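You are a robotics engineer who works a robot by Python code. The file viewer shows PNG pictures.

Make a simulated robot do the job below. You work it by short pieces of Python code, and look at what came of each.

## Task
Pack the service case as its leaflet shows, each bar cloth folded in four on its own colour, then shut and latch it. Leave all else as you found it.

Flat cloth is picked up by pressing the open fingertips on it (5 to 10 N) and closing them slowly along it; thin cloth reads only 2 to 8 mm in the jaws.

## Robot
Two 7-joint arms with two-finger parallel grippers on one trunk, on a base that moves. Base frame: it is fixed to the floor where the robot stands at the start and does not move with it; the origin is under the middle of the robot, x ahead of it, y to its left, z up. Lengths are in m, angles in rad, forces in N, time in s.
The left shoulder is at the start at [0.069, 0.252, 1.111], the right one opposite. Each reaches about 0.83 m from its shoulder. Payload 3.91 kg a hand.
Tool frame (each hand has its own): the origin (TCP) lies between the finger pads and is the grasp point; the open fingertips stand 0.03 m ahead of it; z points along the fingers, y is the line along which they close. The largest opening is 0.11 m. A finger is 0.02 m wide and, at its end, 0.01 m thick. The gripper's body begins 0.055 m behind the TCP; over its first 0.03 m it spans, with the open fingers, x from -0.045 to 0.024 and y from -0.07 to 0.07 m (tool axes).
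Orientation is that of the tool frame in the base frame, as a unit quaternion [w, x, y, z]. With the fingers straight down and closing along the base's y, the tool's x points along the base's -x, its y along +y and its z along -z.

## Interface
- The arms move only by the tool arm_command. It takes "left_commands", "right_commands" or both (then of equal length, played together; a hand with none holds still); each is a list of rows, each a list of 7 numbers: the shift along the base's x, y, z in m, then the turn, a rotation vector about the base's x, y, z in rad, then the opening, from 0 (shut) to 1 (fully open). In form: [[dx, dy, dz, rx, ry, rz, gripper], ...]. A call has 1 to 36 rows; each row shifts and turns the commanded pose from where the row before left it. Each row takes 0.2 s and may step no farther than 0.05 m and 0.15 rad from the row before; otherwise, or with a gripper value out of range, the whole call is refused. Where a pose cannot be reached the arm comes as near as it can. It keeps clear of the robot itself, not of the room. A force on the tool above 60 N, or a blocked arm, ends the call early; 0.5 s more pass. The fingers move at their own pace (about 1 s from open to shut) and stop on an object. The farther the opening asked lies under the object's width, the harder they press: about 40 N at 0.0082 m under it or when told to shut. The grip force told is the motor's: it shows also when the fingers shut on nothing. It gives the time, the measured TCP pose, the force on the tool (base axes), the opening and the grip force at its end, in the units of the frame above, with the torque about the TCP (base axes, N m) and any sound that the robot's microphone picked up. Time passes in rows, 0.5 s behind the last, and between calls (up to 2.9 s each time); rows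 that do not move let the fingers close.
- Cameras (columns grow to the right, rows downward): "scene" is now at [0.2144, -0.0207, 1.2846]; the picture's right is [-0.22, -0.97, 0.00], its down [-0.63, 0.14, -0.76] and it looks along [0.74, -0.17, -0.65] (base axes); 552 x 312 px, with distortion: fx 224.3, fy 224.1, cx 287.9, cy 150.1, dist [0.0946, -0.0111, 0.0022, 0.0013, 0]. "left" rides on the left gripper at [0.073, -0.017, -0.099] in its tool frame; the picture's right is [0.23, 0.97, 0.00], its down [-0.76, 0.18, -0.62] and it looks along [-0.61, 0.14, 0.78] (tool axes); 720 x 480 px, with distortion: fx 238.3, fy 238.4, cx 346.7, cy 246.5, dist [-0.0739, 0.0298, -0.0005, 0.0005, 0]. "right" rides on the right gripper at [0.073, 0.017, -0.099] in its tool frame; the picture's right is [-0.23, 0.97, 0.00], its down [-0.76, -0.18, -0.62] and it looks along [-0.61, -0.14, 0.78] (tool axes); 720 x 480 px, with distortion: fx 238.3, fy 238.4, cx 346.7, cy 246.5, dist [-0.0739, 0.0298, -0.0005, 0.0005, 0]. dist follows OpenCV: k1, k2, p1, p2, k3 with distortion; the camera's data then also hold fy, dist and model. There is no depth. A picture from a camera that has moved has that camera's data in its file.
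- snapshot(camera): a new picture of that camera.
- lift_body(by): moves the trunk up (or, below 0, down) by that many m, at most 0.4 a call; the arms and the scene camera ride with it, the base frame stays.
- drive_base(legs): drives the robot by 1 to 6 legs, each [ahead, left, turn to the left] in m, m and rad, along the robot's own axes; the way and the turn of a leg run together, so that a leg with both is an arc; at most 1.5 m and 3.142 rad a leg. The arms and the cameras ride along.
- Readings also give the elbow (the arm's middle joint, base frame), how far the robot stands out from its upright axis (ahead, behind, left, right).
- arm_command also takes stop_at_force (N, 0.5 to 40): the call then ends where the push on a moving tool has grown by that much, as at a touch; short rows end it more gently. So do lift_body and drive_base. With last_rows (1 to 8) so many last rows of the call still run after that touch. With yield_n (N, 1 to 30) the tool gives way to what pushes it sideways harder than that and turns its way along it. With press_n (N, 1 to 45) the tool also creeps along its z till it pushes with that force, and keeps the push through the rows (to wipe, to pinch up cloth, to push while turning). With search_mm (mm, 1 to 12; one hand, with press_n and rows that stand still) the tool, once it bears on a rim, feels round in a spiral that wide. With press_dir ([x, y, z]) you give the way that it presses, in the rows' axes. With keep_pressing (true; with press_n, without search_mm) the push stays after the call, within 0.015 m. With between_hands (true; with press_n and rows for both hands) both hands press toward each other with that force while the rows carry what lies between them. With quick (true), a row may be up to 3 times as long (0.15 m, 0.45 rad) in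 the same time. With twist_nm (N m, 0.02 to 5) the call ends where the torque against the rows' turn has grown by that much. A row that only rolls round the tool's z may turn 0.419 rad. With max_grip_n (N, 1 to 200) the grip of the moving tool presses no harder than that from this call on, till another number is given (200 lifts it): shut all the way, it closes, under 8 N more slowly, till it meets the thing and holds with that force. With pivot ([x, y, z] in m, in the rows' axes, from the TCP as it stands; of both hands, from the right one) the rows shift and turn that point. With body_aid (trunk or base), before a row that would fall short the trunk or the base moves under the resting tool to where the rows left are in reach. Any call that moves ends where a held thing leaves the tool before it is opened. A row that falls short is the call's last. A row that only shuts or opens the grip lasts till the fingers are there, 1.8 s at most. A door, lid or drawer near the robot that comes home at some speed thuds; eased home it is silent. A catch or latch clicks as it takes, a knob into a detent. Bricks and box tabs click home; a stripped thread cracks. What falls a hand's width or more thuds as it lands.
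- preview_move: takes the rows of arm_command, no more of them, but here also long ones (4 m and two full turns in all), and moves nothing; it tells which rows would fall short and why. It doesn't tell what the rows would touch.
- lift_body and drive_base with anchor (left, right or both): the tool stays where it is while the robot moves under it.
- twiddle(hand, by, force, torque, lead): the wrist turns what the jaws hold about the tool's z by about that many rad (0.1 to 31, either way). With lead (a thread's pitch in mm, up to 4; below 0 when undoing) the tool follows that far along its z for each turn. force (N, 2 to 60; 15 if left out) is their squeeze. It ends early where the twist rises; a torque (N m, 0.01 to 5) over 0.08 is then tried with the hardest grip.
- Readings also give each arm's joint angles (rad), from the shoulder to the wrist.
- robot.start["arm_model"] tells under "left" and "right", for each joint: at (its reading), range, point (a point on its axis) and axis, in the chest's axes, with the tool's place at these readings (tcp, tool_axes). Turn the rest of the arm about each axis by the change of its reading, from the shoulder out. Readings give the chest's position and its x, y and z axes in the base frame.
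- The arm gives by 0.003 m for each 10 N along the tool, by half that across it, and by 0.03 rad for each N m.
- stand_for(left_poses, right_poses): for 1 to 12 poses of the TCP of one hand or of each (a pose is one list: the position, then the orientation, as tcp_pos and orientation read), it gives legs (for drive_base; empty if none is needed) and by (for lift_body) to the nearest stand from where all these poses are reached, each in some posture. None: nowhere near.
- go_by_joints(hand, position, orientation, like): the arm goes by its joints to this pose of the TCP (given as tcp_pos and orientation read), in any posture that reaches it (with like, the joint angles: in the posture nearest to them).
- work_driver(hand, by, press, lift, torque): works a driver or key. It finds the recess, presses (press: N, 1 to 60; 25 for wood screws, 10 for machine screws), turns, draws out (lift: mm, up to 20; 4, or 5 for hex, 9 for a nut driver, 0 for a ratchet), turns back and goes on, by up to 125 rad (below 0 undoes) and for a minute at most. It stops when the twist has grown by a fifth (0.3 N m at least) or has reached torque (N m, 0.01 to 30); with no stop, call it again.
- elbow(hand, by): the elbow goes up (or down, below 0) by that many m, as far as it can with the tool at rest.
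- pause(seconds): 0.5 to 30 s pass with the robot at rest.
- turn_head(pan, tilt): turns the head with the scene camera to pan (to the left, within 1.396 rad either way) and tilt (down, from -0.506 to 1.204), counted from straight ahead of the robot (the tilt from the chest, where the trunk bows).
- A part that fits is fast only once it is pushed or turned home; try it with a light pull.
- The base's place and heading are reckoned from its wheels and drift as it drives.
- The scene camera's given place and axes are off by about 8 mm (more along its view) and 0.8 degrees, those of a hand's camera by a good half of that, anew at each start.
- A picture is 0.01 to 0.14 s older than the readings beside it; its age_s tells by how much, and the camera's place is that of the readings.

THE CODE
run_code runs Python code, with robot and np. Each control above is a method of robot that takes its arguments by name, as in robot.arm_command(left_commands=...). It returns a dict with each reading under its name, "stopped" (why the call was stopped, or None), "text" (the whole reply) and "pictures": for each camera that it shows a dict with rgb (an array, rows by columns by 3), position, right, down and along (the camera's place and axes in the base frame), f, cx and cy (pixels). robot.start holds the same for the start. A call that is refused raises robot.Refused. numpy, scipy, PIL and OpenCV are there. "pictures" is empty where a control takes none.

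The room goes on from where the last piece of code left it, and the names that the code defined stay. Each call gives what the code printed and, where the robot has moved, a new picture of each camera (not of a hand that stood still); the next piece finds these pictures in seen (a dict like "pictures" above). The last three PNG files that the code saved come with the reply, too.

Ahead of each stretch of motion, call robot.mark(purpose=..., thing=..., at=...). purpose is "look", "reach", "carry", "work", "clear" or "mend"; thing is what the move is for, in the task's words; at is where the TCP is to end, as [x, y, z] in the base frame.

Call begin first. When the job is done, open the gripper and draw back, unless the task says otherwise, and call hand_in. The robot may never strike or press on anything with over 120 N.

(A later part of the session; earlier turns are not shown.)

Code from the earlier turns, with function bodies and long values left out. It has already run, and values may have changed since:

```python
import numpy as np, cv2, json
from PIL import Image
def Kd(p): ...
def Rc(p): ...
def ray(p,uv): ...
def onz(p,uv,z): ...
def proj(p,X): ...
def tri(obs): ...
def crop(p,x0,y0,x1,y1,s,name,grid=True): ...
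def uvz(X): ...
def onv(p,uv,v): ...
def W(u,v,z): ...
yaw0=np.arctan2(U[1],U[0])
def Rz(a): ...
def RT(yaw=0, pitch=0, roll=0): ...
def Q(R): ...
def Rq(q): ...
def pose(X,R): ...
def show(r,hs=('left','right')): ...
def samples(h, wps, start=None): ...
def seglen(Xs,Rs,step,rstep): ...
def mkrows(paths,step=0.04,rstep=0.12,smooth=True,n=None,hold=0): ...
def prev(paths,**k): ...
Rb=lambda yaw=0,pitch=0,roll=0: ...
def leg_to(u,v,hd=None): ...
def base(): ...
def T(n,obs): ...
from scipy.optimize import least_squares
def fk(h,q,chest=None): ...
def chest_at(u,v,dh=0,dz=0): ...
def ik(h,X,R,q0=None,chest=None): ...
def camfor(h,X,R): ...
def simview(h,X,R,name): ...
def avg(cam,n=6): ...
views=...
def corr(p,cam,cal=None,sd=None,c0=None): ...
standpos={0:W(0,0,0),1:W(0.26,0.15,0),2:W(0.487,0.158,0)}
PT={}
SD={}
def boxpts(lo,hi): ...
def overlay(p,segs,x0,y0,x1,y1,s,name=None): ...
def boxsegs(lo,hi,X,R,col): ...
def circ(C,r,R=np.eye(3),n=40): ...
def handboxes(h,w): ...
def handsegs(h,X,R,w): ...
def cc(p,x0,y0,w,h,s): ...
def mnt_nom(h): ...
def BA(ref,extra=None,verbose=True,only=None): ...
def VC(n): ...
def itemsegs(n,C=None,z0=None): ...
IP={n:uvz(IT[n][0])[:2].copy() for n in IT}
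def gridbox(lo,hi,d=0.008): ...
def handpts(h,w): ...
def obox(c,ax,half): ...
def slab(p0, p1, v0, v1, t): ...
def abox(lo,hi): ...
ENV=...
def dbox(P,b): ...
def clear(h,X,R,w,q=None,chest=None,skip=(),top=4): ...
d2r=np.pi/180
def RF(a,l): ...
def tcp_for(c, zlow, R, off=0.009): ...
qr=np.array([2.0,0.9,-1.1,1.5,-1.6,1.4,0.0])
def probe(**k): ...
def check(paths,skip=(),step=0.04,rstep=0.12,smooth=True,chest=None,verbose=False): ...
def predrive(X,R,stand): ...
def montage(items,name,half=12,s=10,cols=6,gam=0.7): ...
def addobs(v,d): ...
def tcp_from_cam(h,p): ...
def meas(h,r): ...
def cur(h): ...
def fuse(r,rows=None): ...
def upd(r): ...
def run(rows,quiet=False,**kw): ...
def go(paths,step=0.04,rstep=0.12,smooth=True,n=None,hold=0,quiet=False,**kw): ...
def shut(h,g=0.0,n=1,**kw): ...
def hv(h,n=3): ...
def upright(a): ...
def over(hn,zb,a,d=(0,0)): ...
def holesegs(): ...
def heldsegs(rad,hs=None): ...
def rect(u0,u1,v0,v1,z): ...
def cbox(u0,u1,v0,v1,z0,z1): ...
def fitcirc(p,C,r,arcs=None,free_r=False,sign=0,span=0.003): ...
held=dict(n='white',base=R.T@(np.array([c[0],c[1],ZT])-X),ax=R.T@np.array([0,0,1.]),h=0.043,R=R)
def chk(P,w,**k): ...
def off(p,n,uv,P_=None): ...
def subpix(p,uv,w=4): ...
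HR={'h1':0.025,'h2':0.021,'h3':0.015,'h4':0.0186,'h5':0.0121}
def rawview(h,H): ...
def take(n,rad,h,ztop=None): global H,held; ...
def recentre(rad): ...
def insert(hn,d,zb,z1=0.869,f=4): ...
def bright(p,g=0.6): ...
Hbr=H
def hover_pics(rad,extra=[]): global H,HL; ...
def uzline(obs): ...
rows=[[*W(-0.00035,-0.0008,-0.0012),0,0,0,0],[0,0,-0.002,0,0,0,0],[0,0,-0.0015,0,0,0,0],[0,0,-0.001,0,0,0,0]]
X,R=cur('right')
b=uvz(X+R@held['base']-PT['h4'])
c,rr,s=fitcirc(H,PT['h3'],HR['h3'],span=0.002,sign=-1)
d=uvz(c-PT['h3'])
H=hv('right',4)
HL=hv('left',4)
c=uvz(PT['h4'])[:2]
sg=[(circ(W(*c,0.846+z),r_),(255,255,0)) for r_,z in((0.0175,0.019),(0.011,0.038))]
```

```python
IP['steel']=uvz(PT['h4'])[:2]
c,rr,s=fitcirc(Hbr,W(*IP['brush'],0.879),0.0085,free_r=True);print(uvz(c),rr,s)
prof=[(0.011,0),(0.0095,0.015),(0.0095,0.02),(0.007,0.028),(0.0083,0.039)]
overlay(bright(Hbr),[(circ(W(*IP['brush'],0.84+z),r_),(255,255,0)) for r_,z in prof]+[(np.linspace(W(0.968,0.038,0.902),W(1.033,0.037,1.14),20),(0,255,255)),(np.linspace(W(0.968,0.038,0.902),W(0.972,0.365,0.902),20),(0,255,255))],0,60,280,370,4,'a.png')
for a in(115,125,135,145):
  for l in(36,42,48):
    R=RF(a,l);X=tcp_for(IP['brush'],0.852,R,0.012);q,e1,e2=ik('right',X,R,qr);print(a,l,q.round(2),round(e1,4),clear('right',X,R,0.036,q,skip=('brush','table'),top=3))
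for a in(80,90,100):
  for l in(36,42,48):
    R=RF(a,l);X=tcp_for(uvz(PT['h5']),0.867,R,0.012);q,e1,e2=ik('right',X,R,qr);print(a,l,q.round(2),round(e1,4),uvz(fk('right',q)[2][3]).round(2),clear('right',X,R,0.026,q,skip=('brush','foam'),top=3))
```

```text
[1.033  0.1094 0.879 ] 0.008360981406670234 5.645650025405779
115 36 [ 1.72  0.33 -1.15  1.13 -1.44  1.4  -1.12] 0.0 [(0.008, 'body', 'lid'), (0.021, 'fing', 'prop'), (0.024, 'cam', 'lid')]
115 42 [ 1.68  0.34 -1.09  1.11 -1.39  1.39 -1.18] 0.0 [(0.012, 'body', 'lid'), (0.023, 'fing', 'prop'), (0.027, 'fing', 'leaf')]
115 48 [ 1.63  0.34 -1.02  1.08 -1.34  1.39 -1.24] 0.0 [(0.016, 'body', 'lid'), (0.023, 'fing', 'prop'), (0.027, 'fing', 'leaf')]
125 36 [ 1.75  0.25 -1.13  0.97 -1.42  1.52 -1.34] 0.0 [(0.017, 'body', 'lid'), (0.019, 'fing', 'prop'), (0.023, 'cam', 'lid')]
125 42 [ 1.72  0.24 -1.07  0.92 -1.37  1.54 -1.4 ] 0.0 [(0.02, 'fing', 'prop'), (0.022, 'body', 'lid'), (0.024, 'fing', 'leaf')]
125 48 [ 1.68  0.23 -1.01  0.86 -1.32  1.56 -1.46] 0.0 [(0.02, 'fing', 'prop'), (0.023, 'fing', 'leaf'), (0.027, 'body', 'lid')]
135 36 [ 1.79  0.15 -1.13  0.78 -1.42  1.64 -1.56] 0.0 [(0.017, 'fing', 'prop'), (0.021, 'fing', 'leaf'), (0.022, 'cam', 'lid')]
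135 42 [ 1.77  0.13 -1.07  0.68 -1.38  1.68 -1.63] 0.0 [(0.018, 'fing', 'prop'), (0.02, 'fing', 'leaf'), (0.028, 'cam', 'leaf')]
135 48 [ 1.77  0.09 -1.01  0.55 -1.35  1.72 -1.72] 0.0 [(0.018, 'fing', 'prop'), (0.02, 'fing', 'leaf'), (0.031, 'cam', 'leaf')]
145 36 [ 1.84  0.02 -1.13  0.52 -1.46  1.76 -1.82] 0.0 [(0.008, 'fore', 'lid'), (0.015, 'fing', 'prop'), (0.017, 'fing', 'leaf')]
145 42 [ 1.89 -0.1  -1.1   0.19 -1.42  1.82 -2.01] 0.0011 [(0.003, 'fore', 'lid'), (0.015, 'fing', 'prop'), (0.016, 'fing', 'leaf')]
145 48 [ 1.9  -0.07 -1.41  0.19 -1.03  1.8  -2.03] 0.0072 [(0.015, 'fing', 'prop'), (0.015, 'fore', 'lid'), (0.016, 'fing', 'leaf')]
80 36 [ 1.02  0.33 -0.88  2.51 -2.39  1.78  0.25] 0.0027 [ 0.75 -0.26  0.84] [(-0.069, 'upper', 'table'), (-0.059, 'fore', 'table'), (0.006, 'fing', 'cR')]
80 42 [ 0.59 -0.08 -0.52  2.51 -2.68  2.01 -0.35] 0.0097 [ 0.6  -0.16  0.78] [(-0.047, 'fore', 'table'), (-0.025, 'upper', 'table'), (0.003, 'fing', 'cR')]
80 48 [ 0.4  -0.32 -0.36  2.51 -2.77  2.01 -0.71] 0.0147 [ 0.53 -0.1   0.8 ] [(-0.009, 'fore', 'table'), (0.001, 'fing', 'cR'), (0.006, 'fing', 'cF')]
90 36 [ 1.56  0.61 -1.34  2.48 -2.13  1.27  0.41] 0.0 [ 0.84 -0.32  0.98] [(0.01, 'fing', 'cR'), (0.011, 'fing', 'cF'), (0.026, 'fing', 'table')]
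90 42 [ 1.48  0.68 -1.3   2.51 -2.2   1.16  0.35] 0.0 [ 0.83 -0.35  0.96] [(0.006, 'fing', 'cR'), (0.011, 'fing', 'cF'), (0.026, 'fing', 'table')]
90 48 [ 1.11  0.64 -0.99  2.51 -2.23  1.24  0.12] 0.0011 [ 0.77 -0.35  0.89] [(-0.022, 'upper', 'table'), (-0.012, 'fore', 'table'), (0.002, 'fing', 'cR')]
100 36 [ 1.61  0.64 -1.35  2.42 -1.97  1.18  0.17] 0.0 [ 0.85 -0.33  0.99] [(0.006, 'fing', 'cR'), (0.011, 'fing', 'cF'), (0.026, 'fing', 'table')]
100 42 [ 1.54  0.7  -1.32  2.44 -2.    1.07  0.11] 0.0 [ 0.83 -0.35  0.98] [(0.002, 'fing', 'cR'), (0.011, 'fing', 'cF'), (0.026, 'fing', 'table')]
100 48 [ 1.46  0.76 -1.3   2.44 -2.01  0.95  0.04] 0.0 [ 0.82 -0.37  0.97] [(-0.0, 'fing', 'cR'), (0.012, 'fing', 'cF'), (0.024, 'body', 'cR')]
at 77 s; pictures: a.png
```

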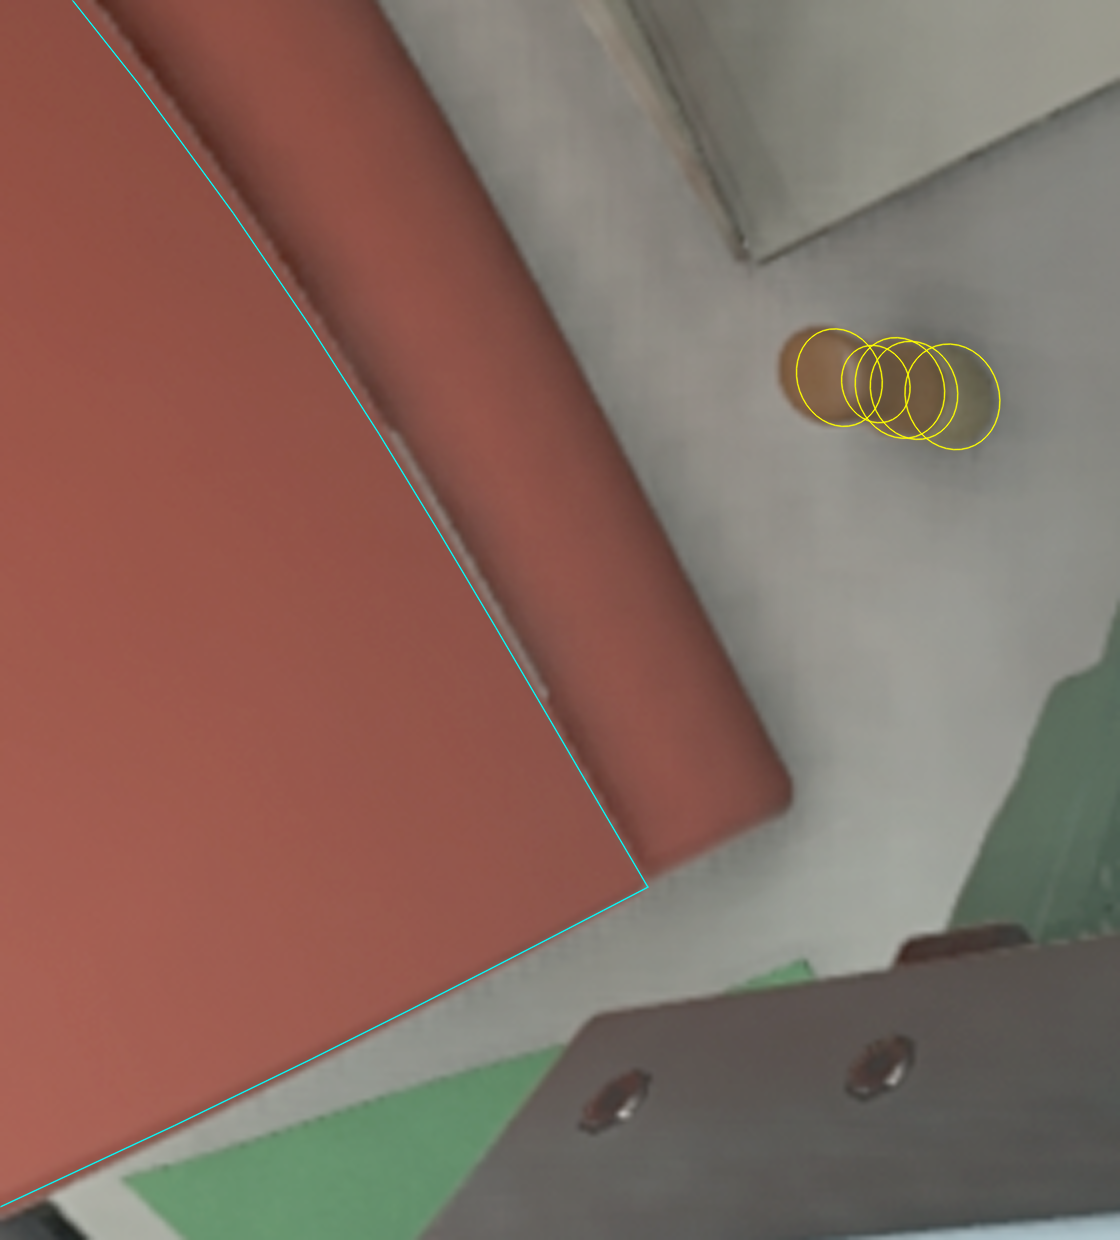

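```python
IP['brush']=np.array([1.0355,0.1085])
X,R=cur('right')
Rg=RF(126,37);Xg=tcp_for(IP['brush'],0.852,Rg,0.012)
P={'right':[(X+W(0.008,-0.012,0.05),R,0.365),(W(0.84,-0.03,0.965),RF(118,34),0.365),(W(0.98,-0.085,0.955),RF(116,36),0.35),(W(1.065,-0.02,0.94),RF(122,37),0.35),(Xg-0.05*Rg[:,2],Rg,0.35)]}
check(P,skip=('steel',),step=0.025);r=prev(P)
```

```text
right 24 rows; ik err 0.0 q [ 1.82  0.27 -1.1   0.91 -1.38  1.62 -1.38] [(0.012, 'fing', 'cF', 0), (0.025, 'fing', 'black', 0), (0.025, 'fing', 'brush', 23), (0.027, 'body', 'lid', 23), (0.031, 'cam', 'lid', 21)]
rows 15
every row is in reach
at 77 s; pictures: scene
```

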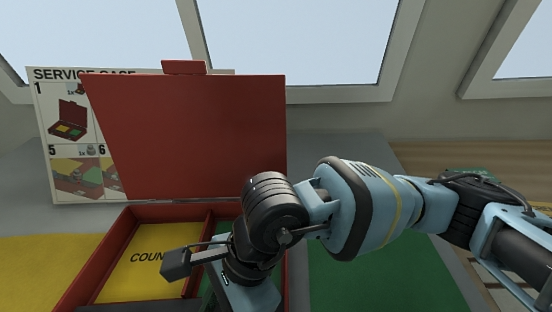

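```python
robot.mark(purpose='reach',thing='brush',at=Xg.tolist())
r=go(P,step=0.028)
H=hv('right',5)
c,rr,s=fitcirc(H,W(*IP['brush'],0.880),0.0084,free_r=True,span=0.003);print('top',uvz(c),rr,s)
overlay(bright(H),[(circ([c[0],c[1],0.84+z],r_),(255,255,0)) for r_,z in prof],290,115,400,215,10,'a.png');
```

```text
t 82.1 stopped: None
right uvz [1.0611 0.0747 0.9232] z-ax [-0.3515  0.482  -0.8026] y-ax [ 0.8092  0.5876 -0.0015] F [0.4 0.  1.1] T [-0.02 -0.04  0.  ] w 0.0385 gf 0.0
   q [1.806, 0.269, -1.079, 0.925, -1.398, 1.627, -1.372] elbow [ 0.8857 -0.2079  1.0434]
  > right joints allow a turn about the tool's z of: [4.363, -1.571]
   est right [1.0611 0.0734 0.9226] meanF 
top [1.0341 0.1089 0.88  ] 0.0078598695367675 5.215574446330093
at 82 s; pictures: scene, right, a.png
```

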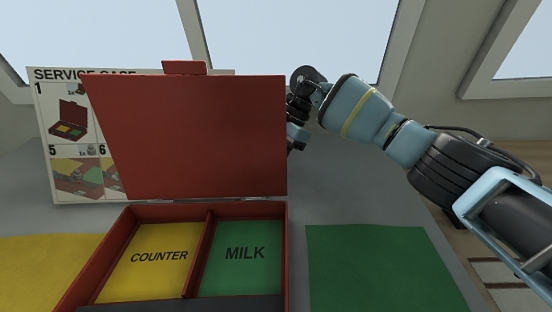

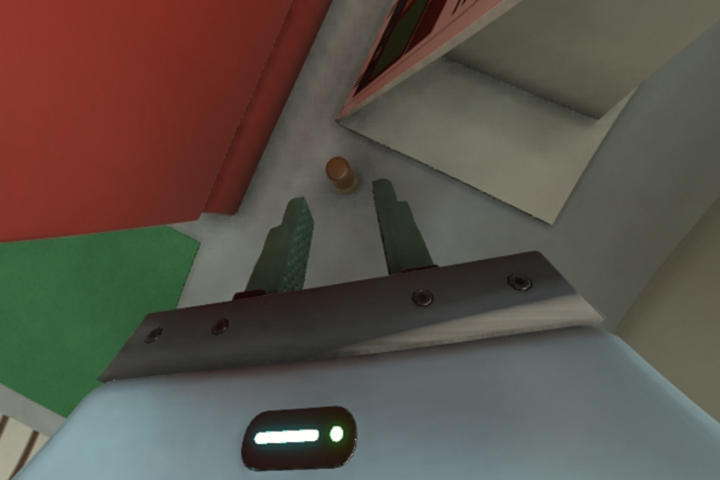

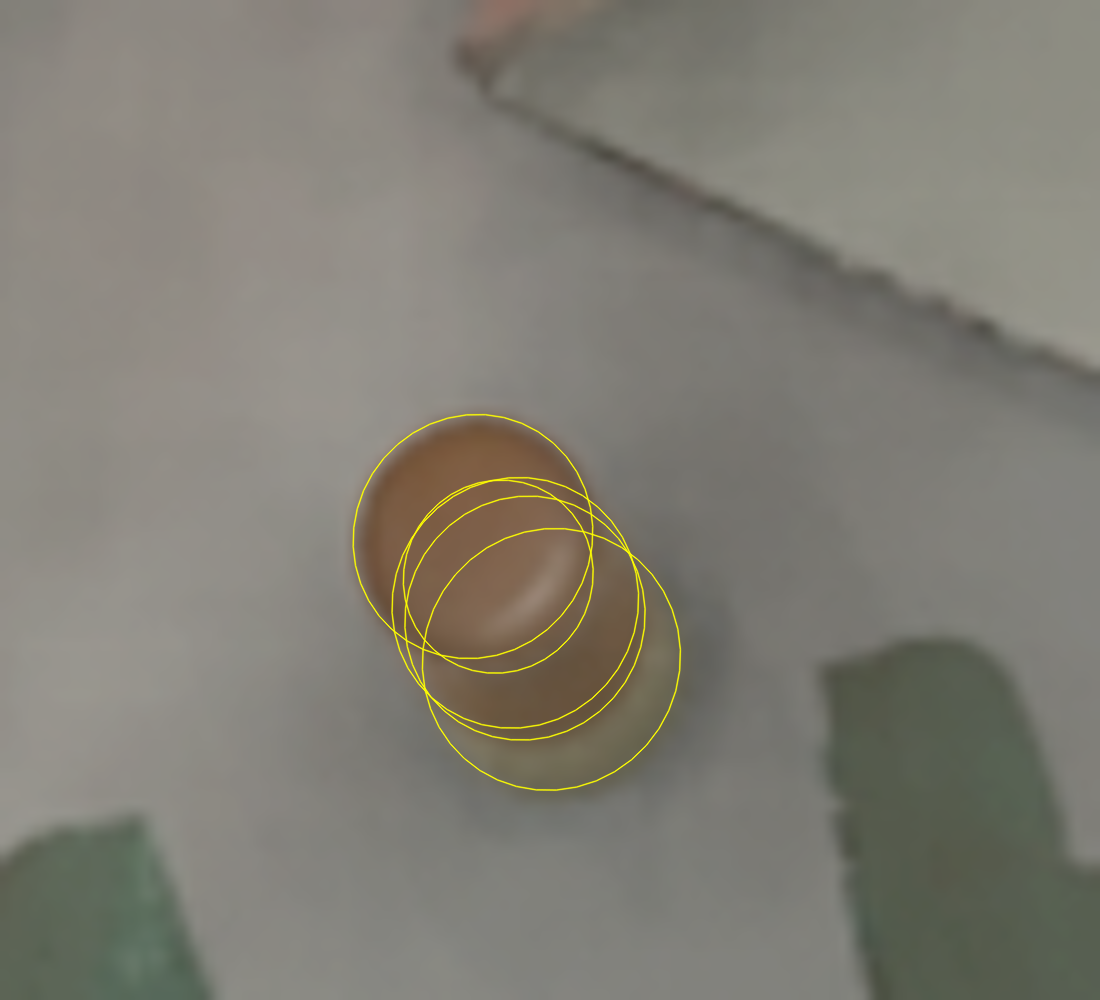

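```python
IP['brush']=uvz(c)[:2]
Xg=tcp_for(IP['brush'],0.8485,Rg,0.020);q,e1,e2=ik('right',Xg,Rg);cl=clear('right',Xg,Rg,0.037,q,skip=('brush','table'));print(cl)
if cl[0][0]>0.008:
  r=go({'right':[(Xg,Rg,0.32)]},step=0.012,stop_at_force=4)
  if not r['stopped']:
    r=shut('right',0.0,max_grip_n=25)
    take('brush',0.008,0.040);Ha=H
    X,R=cur('right')
    robot.mark(purpose='carry',thing='brush',at=over('h5',0.858,104)[0].tolist())
    r=go({'right':[(X+W(0.012,-0.018,0.012),R)]},step=0.012,hold=2)
    H=hv('right');recentre(0.008)
    Image.fromarray(np.hstack([overlay(bright(Ha),[],290,150,400,270,7),overlay(bright(H),heldsegs(0,prof),290,150,400,270,7)])).save('a.png')
```

```text
[(0.012, 'fing', 'prop'), (0.014, 'body', 'lid'), (0.017, 'fing', 'leaf'), (0.02, 'cam', 'lid')]
t 84.8 stopped: None
right uvz [1.0367 0.1021 0.8793] z-ax [-0.3503  0.4837 -0.8021] y-ax [ 0.8103  0.586  -0.0005] F [-0.7 -0.1  0.5] T [0.02 0.02 0.01] w 0.0357 gf 0.0
   q [1.724, 0.243, -1.108, 0.99, -1.435, 1.531, -1.337] elbow [ 0.8793 -0.2001  1.0157]
  > right joints allow a turn about the tool's z of: [4.363, -1.571]
   est right [1.038  0.1025 0.8789] meanF 
t 86.0 stopped: None
right uvz [1.0366 0.1022 0.8793] z-ax [-0.3503  0.4837 -0.8021] y-ax [ 0.8103  0.586  -0.0005] F [-0.6 -0.5 -0.6] T [0.   0.   0.01] w 0.0179 gf 23.0
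   q [1.724, 0.243, -1.108, 0.99, -1.435, 1.531, -1.337] elbow [ 0.8789 -0.1997  1.0128]
  > right joints allow a turn about the tool's z of: [4.363, -1.571]
   est right [1.0376 0.1024 0.8791] meanF [-0.1 -0.  -0.2]
top [1.0322 0.1072 0.88  ] 0.007944812025052652 4.085916244079493
[-0.0177 -0.0016  0.0356]
t 87.1 stopped: None
right uvz [1.0503 0.0847 0.8887] z-ax [-0.3503  0.4837 -0.8021] y-ax [ 0.8103  0.586  -0.0005] F [-0.3 -0.9 -0.3] T [ 0.01  0.01 -0.02] w 0.0179 gf 23.3
   q [1.749, 0.262, -1.096, 0.955, -1.419, 1.567, -1.372] elbow [ 0.8813 -0.2088  1.0209]
  > right joints allow a turn about the tool's z of: [4.363, -1.571]
   est right [1.05   0.0843 0.8904] meanF [ 0.1  0.1 -0.4]
in hand [ 0.0402 -0.0342  0.    ] 4.50230691861507
at 87 s; pictures: scene, right, a.png
```

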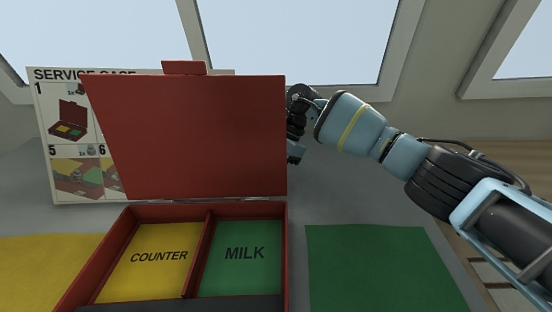

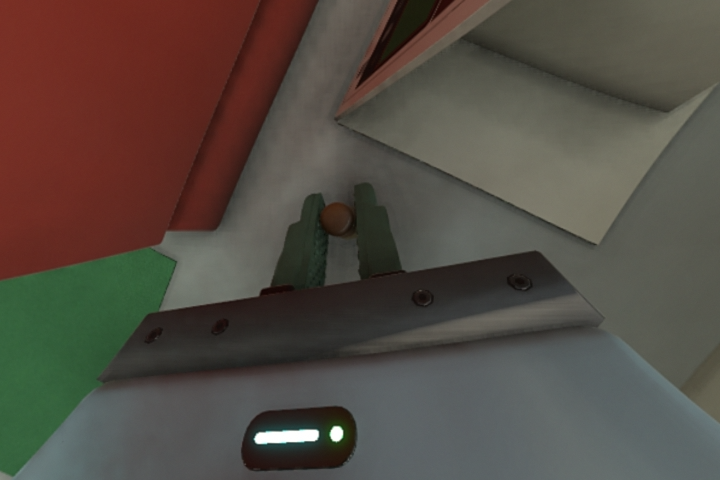

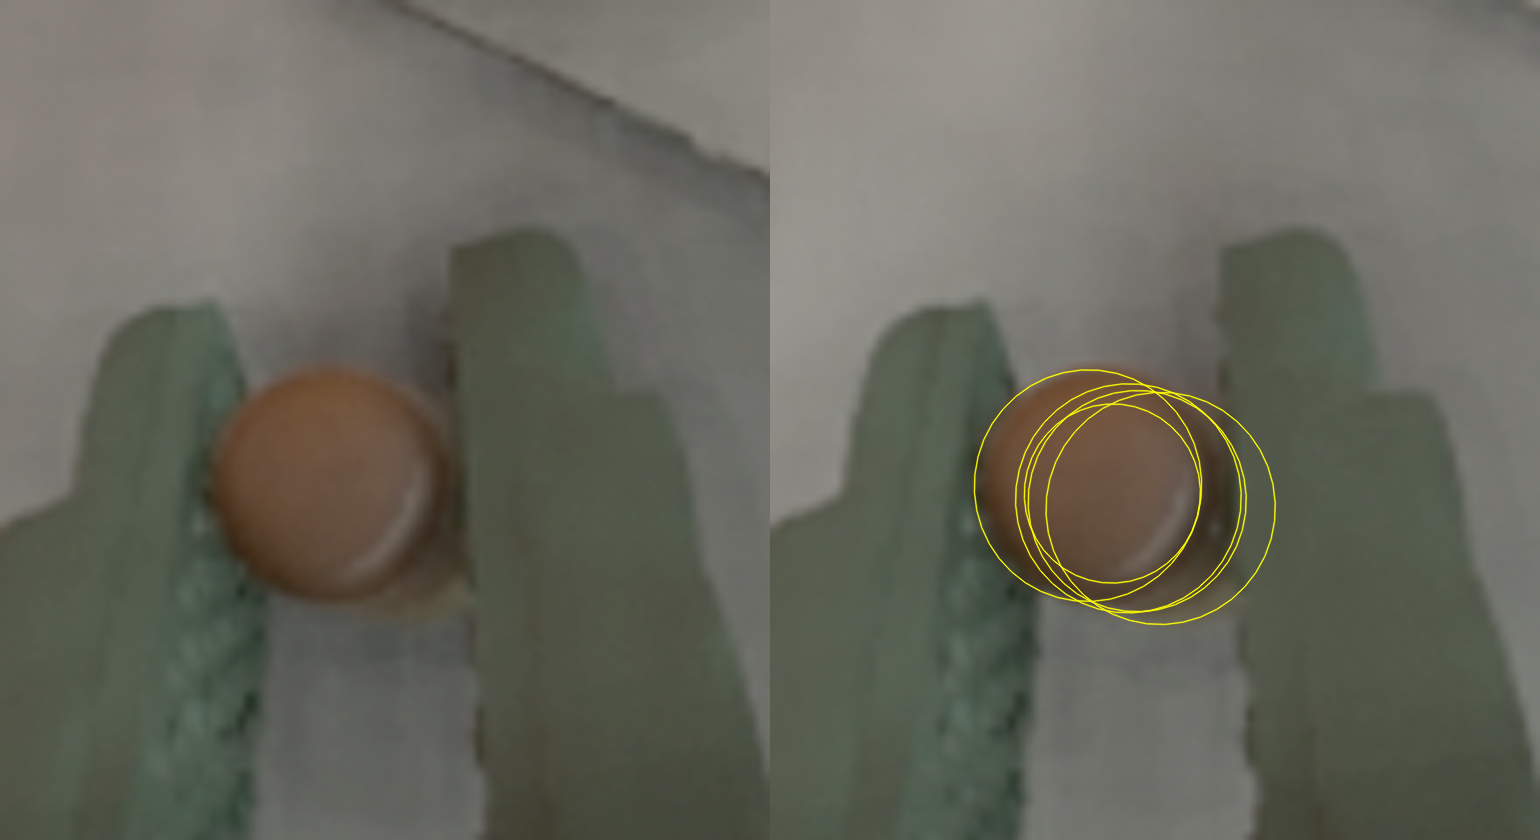

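```python
X,R=cur('right');top=held['base']+held['ax']*held['h'];held['base']=held['base']+np.array([0.0002,-0.0003-top[1],0]);print(held['base'])
def RU(a,l): return RT(a*d2r,l*d2r)
def tip2tcp(u,v,z,R): return W(u,v,z)-0.03*R[:,2]
def scan(h,path,ch,q0,w=0.02,skip=('table',)):
    q=np.array(q0);out=[]
    for X,R in path:
        q,e1,e2=ik(h,X,R,q,ch);P_=fk(h,q,ch)[2]
        print('   ',h,q.round(2),round(e1,3),round(e2,2),'elb',uvz(P_[3]).round(2),'wr',uvz(P_[5]).round(2),clear(h,X,R,w,q,ch,skip=('brush',),top=3)[1:])
qL=np.array([2.1,0.6,-1.5,1.3,1.8,-1.5,0.6]);qR=np.array([1.8,0.6,-1.2,1.3,-1.8,1.4,0.5])
for stand in[(0.27,-0.12,0),(0.31,-0.12,0)]:
    ch=chest_at(*stand);print(stand)
    fp=[(0.917,0.841,0),(0.86,0.90,15),(0.80,0.93,32),(0.74,0.90,50),(0.68,0.852,65)]
    scan('left',[(tip2tcp(u,-0.035,z,RU(0,l)),RU(0,l)) for u,z,l in fp],ch,qL)
    scan('right',[(tip2tcp(u,-0.21,z,RF(0,l)),RF(0,l)) for u,z,l in fp],ch,qR)
    scan('right',[over('h5',0.858,95)],ch,qR)
```

```text
[-0.0176 -0.0003  0.0356]
(0.27, -0.12, 0)
    left [ 2.03  0.14 -1.67  0.89  1.61 -1.46  0.75] 0.0 0.0 elb [0.67 0.15 1.09] wr [ 0.92 -0.04  1.06] [(0.03, 'body', 'lid'), (0.031, 'body', 'cR')]
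    left [ 2.14  0.41 -1.65  1.58  1.39 -1.41  1.2 ] 0.0 0.0 elb [0.66 0.24 1.13] wr [ 0.8  -0.04  1.11] [(0.057, 'fing', 'table'), (0.08, 'body', 'cR')]
    left [ 2.18  0.52 -1.66  2.06  1.07 -1.49  1.58] 0.0 0.0 elb [0.64 0.27 1.14] wr [ 0.68 -0.03  1.12] [(0.084, 'fing', 'table'), (0.086, 'fing', 'foam')]
    left [ 2.06  0.48 -1.83  2.38  0.56 -1.72  1.93] 0.0 0.0 elb [0.65 0.26 1.1 ] wr [ 0.57 -0.03  1.04] [(0.052, 'fing', 'cF'), (0.052, 'fing', 'table')]
    left [ 1.43  0.47 -1.76  2.45 -0.33 -2.01  1.6 ] 0.0 0.0 elb [0.58 0.26 0.92] wr [ 0.48 -0.03  0.94] [(0.029, 'upper', 'table'), (0.039, 'fore', 'table')]
    right [ 1.89  0.15 -1.33  0.9  -1.85  1.62  0.72] 0.0 0.0 elb [ 0.67 -0.39  1.05] wr [ 0.92 -0.21  1.06] [(0.086, 'body', 'table'), (0.118, 'cam', 'table')]
    right [ 1.88  0.4  -1.29  1.59 -1.99  1.66  1.11] 0.0 0.0 elb [ 0.65 -0.47  1.06] wr [ 0.8  -0.21  1.11] [(0.135, 'body', 'table'), (0.146, 'upper', 'table')]
    right [ 1.86  0.51 -1.31  2.06 -2.24  1.73  1.41] 0.0 0.0 elb [ 0.64 -0.51  1.05] wr [ 0.68 -0.21  1.12] [(0.141, 'upper', 'table'), (0.142, 'body', 'table')]
    right [ 1.75  0.52 -1.53  2.39 -2.74  1.86  1.65] 0.0 0.0 elb [ 0.63 -0.51  1.01] wr [ 0.57 -0.21  1.04] [(0.083, 'body', 'table'), (0.104, 'upper', 'table')]
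    right [ 2.14  0.1  -2.36  2.46 -2.83  2.01  2.53] 0.0 0.0 elb [ 0.67 -0.39  1.11] wr [ 0.48 -0.21  0.95] [(0.058, 'body', 'table'), (0.098, 'neck', 'table')]
    right [ 1.73 -0.07 -1.29  1.3  -1.75  1.16 -0.4 ] 0.0 0.0 elb [ 0.65 -0.32  1.01] wr [ 0.76 -0.03  1.05] [(0.012, 'fing', 'cR'), (0.014, 'fing', 'cF')]
(0.31, -0.12, 0)
    left [ 2.04  0.26 -1.67  1.18  1.58 -1.46  0.92] 0.0 0.0 elb [0.71 0.19 1.1 ] wr [ 0.92 -0.04  1.06] [(0.03, 'body', 'lid'), (0.031, 'body', 'cR')]
    left [ 2.14  0.46 -1.65  1.75  1.37 -1.44  1.32] 0.0 0.0 elb [0.69 0.25 1.13] wr [ 0.8  -0.04  1.11] [(0.057, 'fing', 'table'), (0.08, 'body', 'cR')]
    left [ 2.18  0.52 -1.66  2.19  1.07 -1.55  1.69] 0.0 0.0 elb [0.68 0.27 1.14] wr [ 0.68 -0.03  1.12] [(0.084, 'fing', 'table'), (0.086, 'fing', 'foam')]
    left [ 2.07  0.42 -1.86  2.49  0.57 -1.84  2.04] 0.0 0.0 elb [0.69 0.24 1.1 ] wr [ 0.57 -0.03  1.04] [(0.052, 'fing', 'cF'), (0.052, 'fing', 'table')]
    left [ 2.28 -0.23 -2.46  2.51  0.61 -2.01  2.95] 0.0 0.0 elb [0.7  0.04 1.15] wr [ 0.48 -0.03  0.94] [(0.058, 'body', 'table'), (0.061, 'fing', 'cF')]
    right [ 1.85  0.26 -1.33  1.19 -1.84  1.65  0.89] 0.0 0.0 elb [ 0.7  -0.43  1.04] wr [ 0.92 -0.21  1.06] [(0.086, 'body', 'table'), (0.118, 'cam', 'table')]
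    right [ 1.87  0.45 -1.3   1.76 -1.98  1.7   1.23] 0.0 0.0 elb [ 0.69 -0.49  1.05] wr [ 0.8  -0.21  1.11] [(0.135, 'body', 'table'), (0.142, 'upper', 'table')]
    right [ 1.86  0.52 -1.33  2.2  -2.22  1.8   1.52] 0.0 0.0 elb [ 0.68 -0.51  1.05] wr [ 0.68 -0.21  1.12] [(0.141, 'upper', 'table'), (0.142, 'body', 'table')]
    right [ 1.76  0.48 -1.6   2.5  -2.74  1.97  1.76] 0.0 0.0 elb [ 0.67 -0.5   1.01] wr [ 0.57 -0.21  1.04] [(0.083, 'body', 'table'), (0.104, 'upper', 'table')]
    right [ 2.28 -0.24 -2.48  2.51 -2.53  2.01  2.96] 0.002 0.01 elb [ 0.7  -0.28  1.15] wr [ 0.48 -0.21  0.94] [(0.058, 'body', 'table'), (0.098, 'neck', 'table')]
    right [ 1.72 -0.04 -1.34  1.47 -1.8   1.14 -0.25] 0.0 0.0 elb [ 0.69 -0.33  1.  ] wr [ 0.76 -0.03  1.05] [(0.012, 'fing', 'cR'), (0.014, 'fing', 'cF')]
at 87 s; pictures: none, as the robot has not moved
```

```python
X,R=cur('right')
P={'right':[(W(1.075,0.02,0.925),R),(W(1.05,-0.07,0.955),upright(112))]}
chk(P,0.018,skip=('brush',),step=0.02)
r=go(P,step=0.028)
SC=(0.28,-0.12,0.0)
if not r['stopped']:
    l=leg_to(SC[0],SC[1],yaw0+SC[2]);print(l)
    r=upd(robot.drive_base(legs=[l]));show(r);print(base(),r['stands out'])
```

```text
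right 9 rows; ik err 0.0 q [ 1.71  0.71 -0.98  1.37 -1.32  1.59 -1.13] [(0.03, 'fing', 'table', 0), (0.033, 'body', 'lid', 0), (0.04, 'cam', 'lid', 1)]
t 89.0 stopped: None
right uvz [ 1.0524 -0.0682  0.955 ] z-ax [-0.2316  0.5575 -0.7972] y-ax [ 0.9256  0.3784 -0.0043] F [-0.4  0.9 -0.1] T [ 0.   -0.04 -0.01] w 0.0179 gf 23.5
   q [1.714, 0.7, -0.974, 1.353, -1.319, 1.6, -1.141] elbow [ 0.8551 -0.3515  1.0333]
  > right joints allow a turn about the tool's z of: [4.189, -1.745]
   est right [ 1.0514 -0.0696  0.9548] meanF 
[-0.17854472055947576, -0.1271029869391199, -0.19786754570606424]
t 91.3 stopped: None
left uvz [0.7112 0.2769 1.0187] z-ax [ 0.0217 -0.3452 -0.9383] y-ax [ 0.9975  0.0699 -0.0026] F [0.7 0.9 0.7] T [ 0.   -0.03  0.  ] w 0.11 gf 0.2
   q [2.217, 1.386, -1.475, 1.868, 1.967, -1.599, -0.984] elbow [0.4283 0.4539 1.1276]
right uvz [ 0.8605 -0.3224  0.9549] z-ax [-0.1243  0.5915 -0.7967] y-ax [ 0.9798  0.2    -0.0044] F [ 0.4 -0.7 -0.6] T [ 0.   -0.01 -0.01] w 0.0179 gf 22.8
   q [1.716, 0.698, -0.974, 1.349, -1.321, 1.602, -1.141] elbow [ 0.6144 -0.5615  1.0317]
(array([ 0.2808, -0.1187]), np.float64(0.00886754570606424)) [0.657, 0.299, 0.639, 0.526]
at 91 s; pictures: scene, right, left
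```

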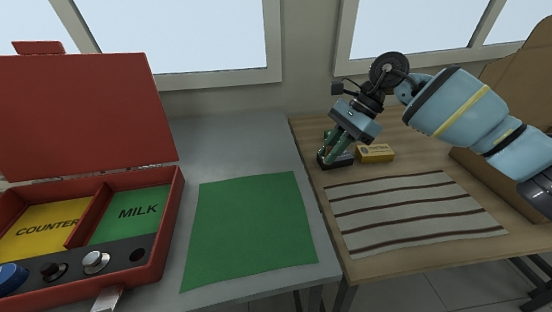

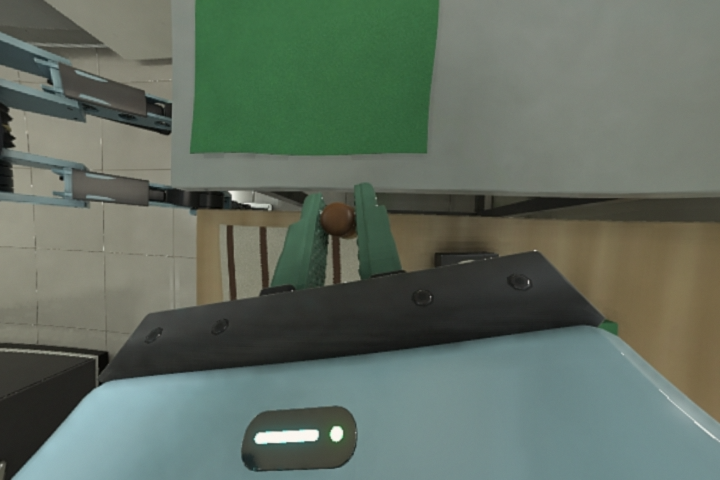

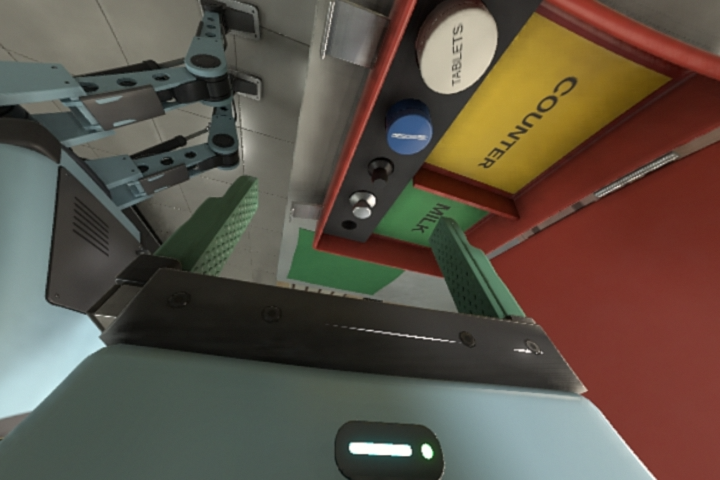

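```python
def snapall(tag):
    S=avg('scene',4);views['S'+tag]=(S,'scene',9)
    for h,k in(('left','L'),('right','R')):
        p=avg(h,3);X,R=cur(h);q=camfor(h,X,R);q['rgb']=p['rgb'];views[k+tag]=(q,h,9)
standpos[9]=np.zeros(3);SD[9]=np.zeros(3)
snapall('9')
montage([('S9',n) for n in('gFL','gFR','gNL','gNR','lidTR','lidBR','gbBR','h5','foamBR')]+[('R9',n) for n in('gNR','gFR')]+[('L9',n) for n in('ybBL','ybFL','h5','gNR','foamBR','gbFR')],'a.png')
```

```text
at 91 s; pictures: a.png
```

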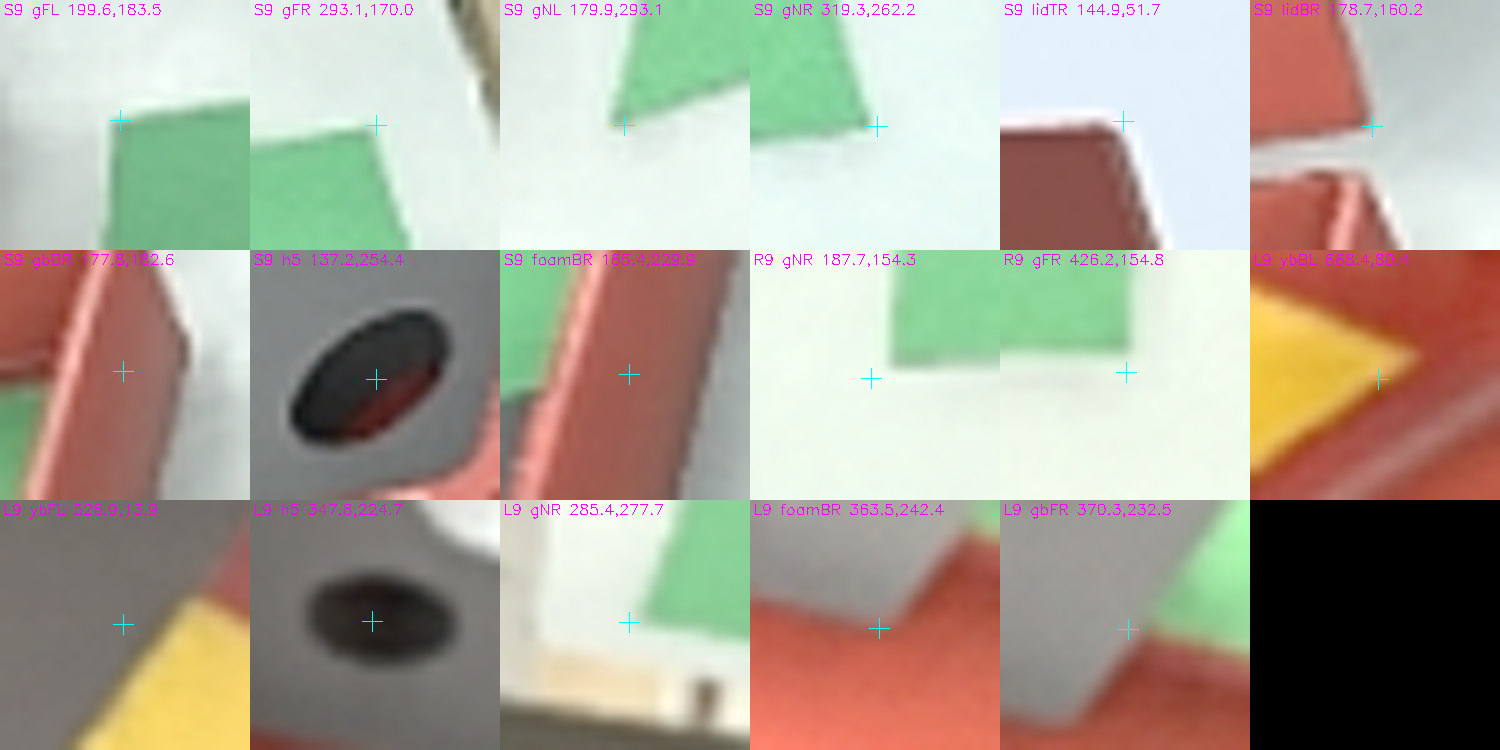

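```python
def register(obs,apply=True):
    c0=W(0.8,0.1,0)
    def tf(x,P_): return Rz(x[2])@(P_-c0)+c0+np.array([x[0],x[1],0])
    def f(x): return np.concatenate([(proj(VC(v),tf(x,PT[n]))[0]-uv) for v,n,uv in obs])
    s=least_squares(f,np.zeros(3),loss='soft_l1',x_scale=0.01);x=s.x;print('drift',uvz(np.array([x[0],x[1],0]))*1000,x[2],'res',s.fun.round(1))
    if apply:
        for n in PT: PT[n]=tf(x,PT[n])
        for n in IP: IP[n]=uvz(tf(x,W(*IP[n],0)))[:2]
        for k,b in ENV.items(): ENV[k]=(uvz(tf(x,W(*b[0]))),b[1]@Rz(x[2]).T,b[2])
register([('S9','gFL',(198.7,183.7)),('S9','gFR',(292.5,170.2)),('S9','gNL',(178.5,293.4)),('S9','gNR',(318.6,262.3)),('S9','lidTR',(144.1,51.9)),('S9','lidBR',(178.5,160.4)),('S9','h5',(136.6,254.2)),
 ('R9','gNR',(189.4,153.2)),('R9','gFR',(426.5,152.6)),('L9','ybBL',(672.3,77.6)),('L9','h5',(348.7,224.5)),('L9','gNR',(286.5,277.8)),('L9','foamBR',(364.4,242.3))])
X,R=cur('right');A=100
Xh,Rh=over('h5',0.878,A)
P={'right':[(W(0.79,-0.06,0.965),upright(A)),(Xh+W(0.002,-0.02,0.035),Rh),(Xh,Rh)]}
chk(P,0.018,skip=('brush',));r=prev(P)
print(clear('right',*over('h5',0.8575,A),0.026,skip=('brush',)))
```

```text
drift [0.419  1.5237 0.    ] 0.001102198858734435 res [ 0.2 -0.2 -0.  -0.3  0.6 -0.4 -0.2 -0.4 -0.2 -0.3 -0.5 -0.3 -0.3  0.2 -1.1 -0.2  0.6  0.4  0.2  0.1 -0.4 -0.3 -0.8 -0.2 -0.4 -0.3]
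right 11 rows; ik err 0.0 q [ 1.74 -0.07 -1.25  1.3  -1.7   1.21 -0.48] [(0.018, 'fing', 'cF', 10), (0.022, 'fing', 'foam', 10), (0.03, 'fing', 'cR', 9), (0.088, 'fing', 'table', 0), (0.114, 'upper', 'table', 4)]
rows 11
every row is in reach
[(0.001, 'fing', 'foam'), (0.01, 'fing', 'cF'), (0.01, 'fing', 'cR'), (0.024, 'fing', 'steel')]
at 91 s; pictures: scene
```

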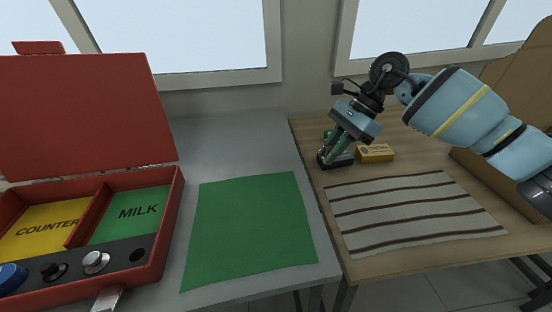

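```python
r=go(P,step=0.033,hold=1)
H=hv('right',4);HL=hv('left',4)
sg=holesegs()+heldsegs(0,[(0.011,0),(0.008,0.04)])
overlay(bright(H,0.75),sg,270,90,430,270,7,'a.png')
overlay(bright(HL,0.6),sg,315,180,395,270,12,'b.png')
c,rr,s=fitcirc(H,PT['h4'],HR['h4'],span=0.003,sign=-1);d=uvz(c-PT['h4']);print('h4',d*1000,s)
```

```text
t 94.5 stopped: None
right uvz [0.7549 0.0813 0.9176] z-ax [-0.1055  0.5885 -0.8016] y-ax [0.9843 0.1767 0.0002] F [ 0.3  0.2 -0.3] T [ 0.01  0.   -0.02] w 0.0179 gf 23.4
   q [1.744, -0.08, -1.253, 1.292, -1.703, 1.216, -0.483] elbow [ 0.6652 -0.3145  1.0154]
  > right joints allow a turn about the tool's z of: [3.491, -2.443]
   est right [0.7551 0.0804 0.9176] meanF 
h4 [ 1.6101 -1.1116  0.    ] 3.0005297240609226
at 95 s; pictures: scene, right, a.png, b.png
```

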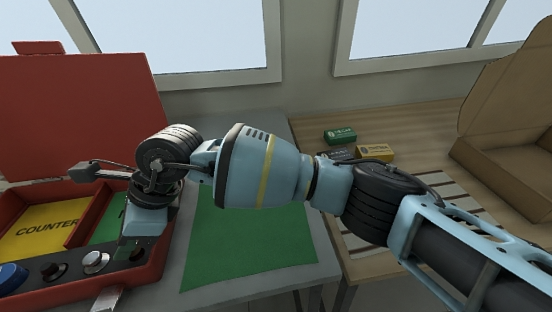

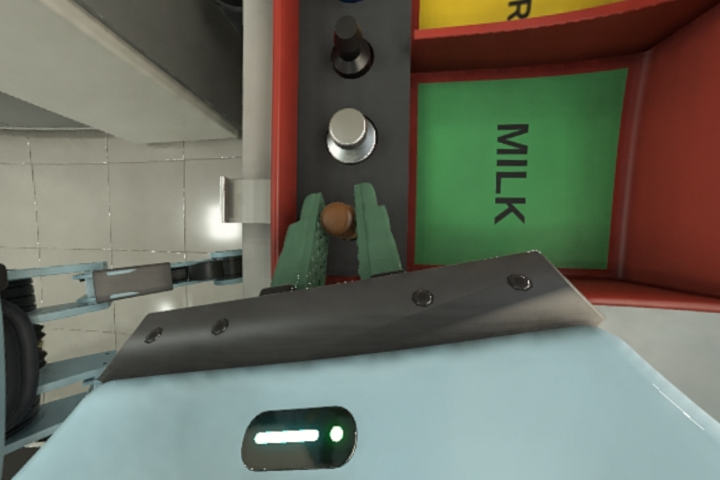

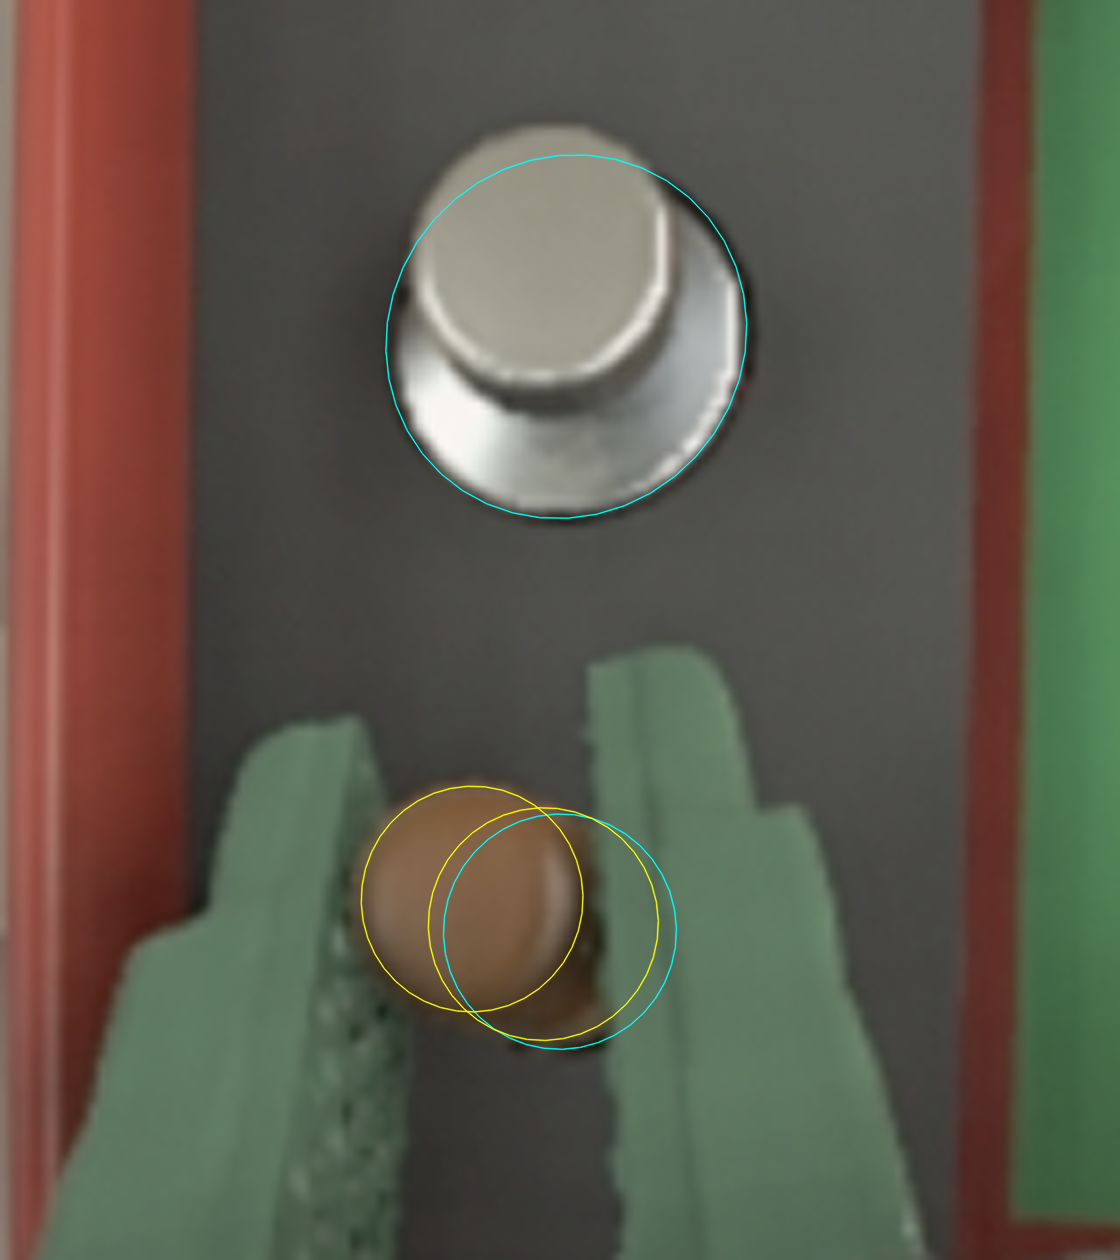

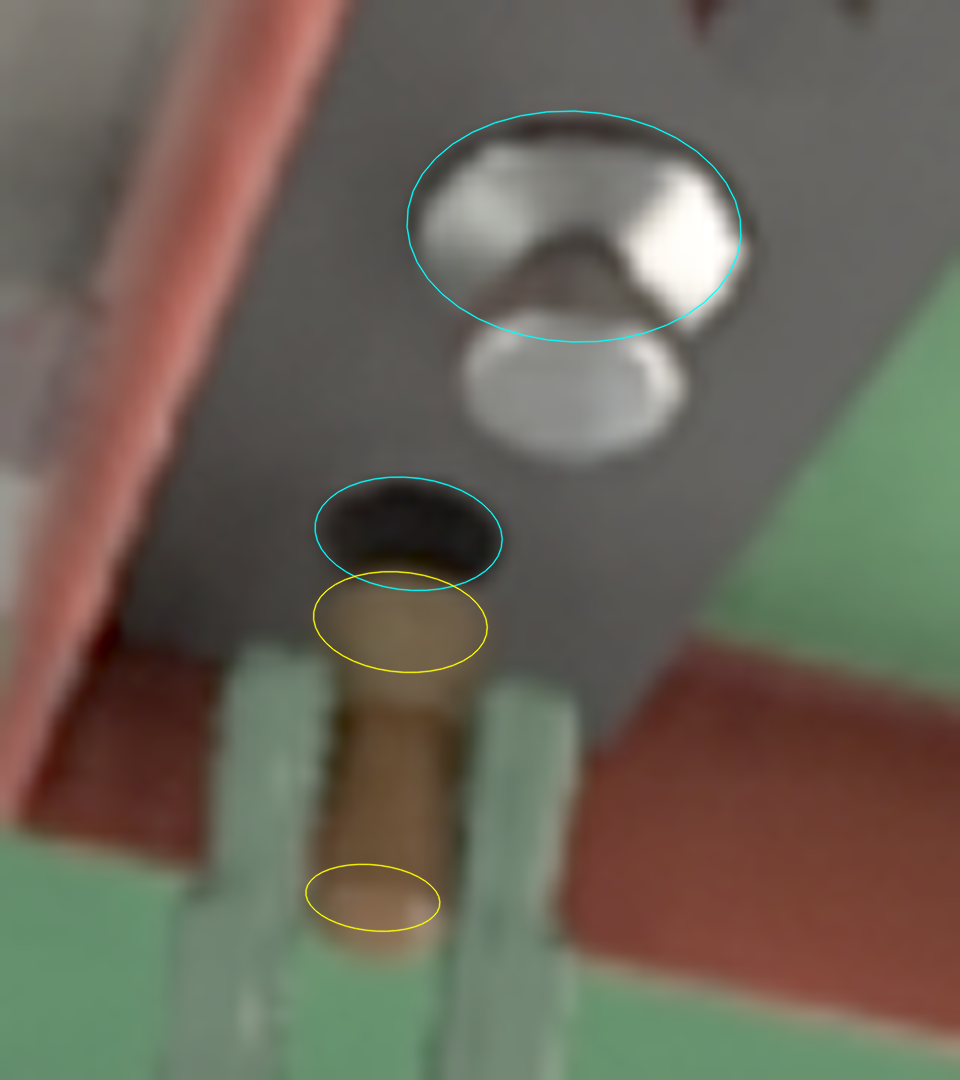

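```python
r=insert('h5',(0.0003,-0.0003),0.8585,z1=0.868,f=3)
X,R=cur('right');print('lowest tip',(X+R@np.array([-.01,0,.03]))[2])
H=hv('right',4);HL=hv('left',4)
sg=holesegs()+heldsegs(0,[(0.011,0),(0.008,0.04)])
Image.fromarray(np.hstack([overlay(bright(H,0.75),sg,290,90,410,270,5),overlay(bright(HL,0.6),sg,315,185,385,260,12)])).save('a.png')
```

```text
move [  0.2591  -0.46   -10.5624]
t 96.3 stopped: None
right uvz [0.7545 0.079  0.8978] z-ax [-0.1055  0.5885 -0.8016] y-ax [0.9843 0.1767 0.0002] F [-0.4 -0.3  0.4] T [-0.04  0.01  0.05] w 0.0179 gf 23.0
   q [1.714, -0.073, -1.272, 1.29, -1.719, 1.19, -0.499] elbow [ 0.6606 -0.3165  1.004 ]
  > right joints allow a turn about the tool's z of: [3.665, -2.443]
   est right [0.7551 0.0795 0.8976] meanF 
base-hole [-0.0628 -0.7402 -6.0381]
lowest tip 0.8675705246588524
at 96 s; pictures: scene, right, a.png
```

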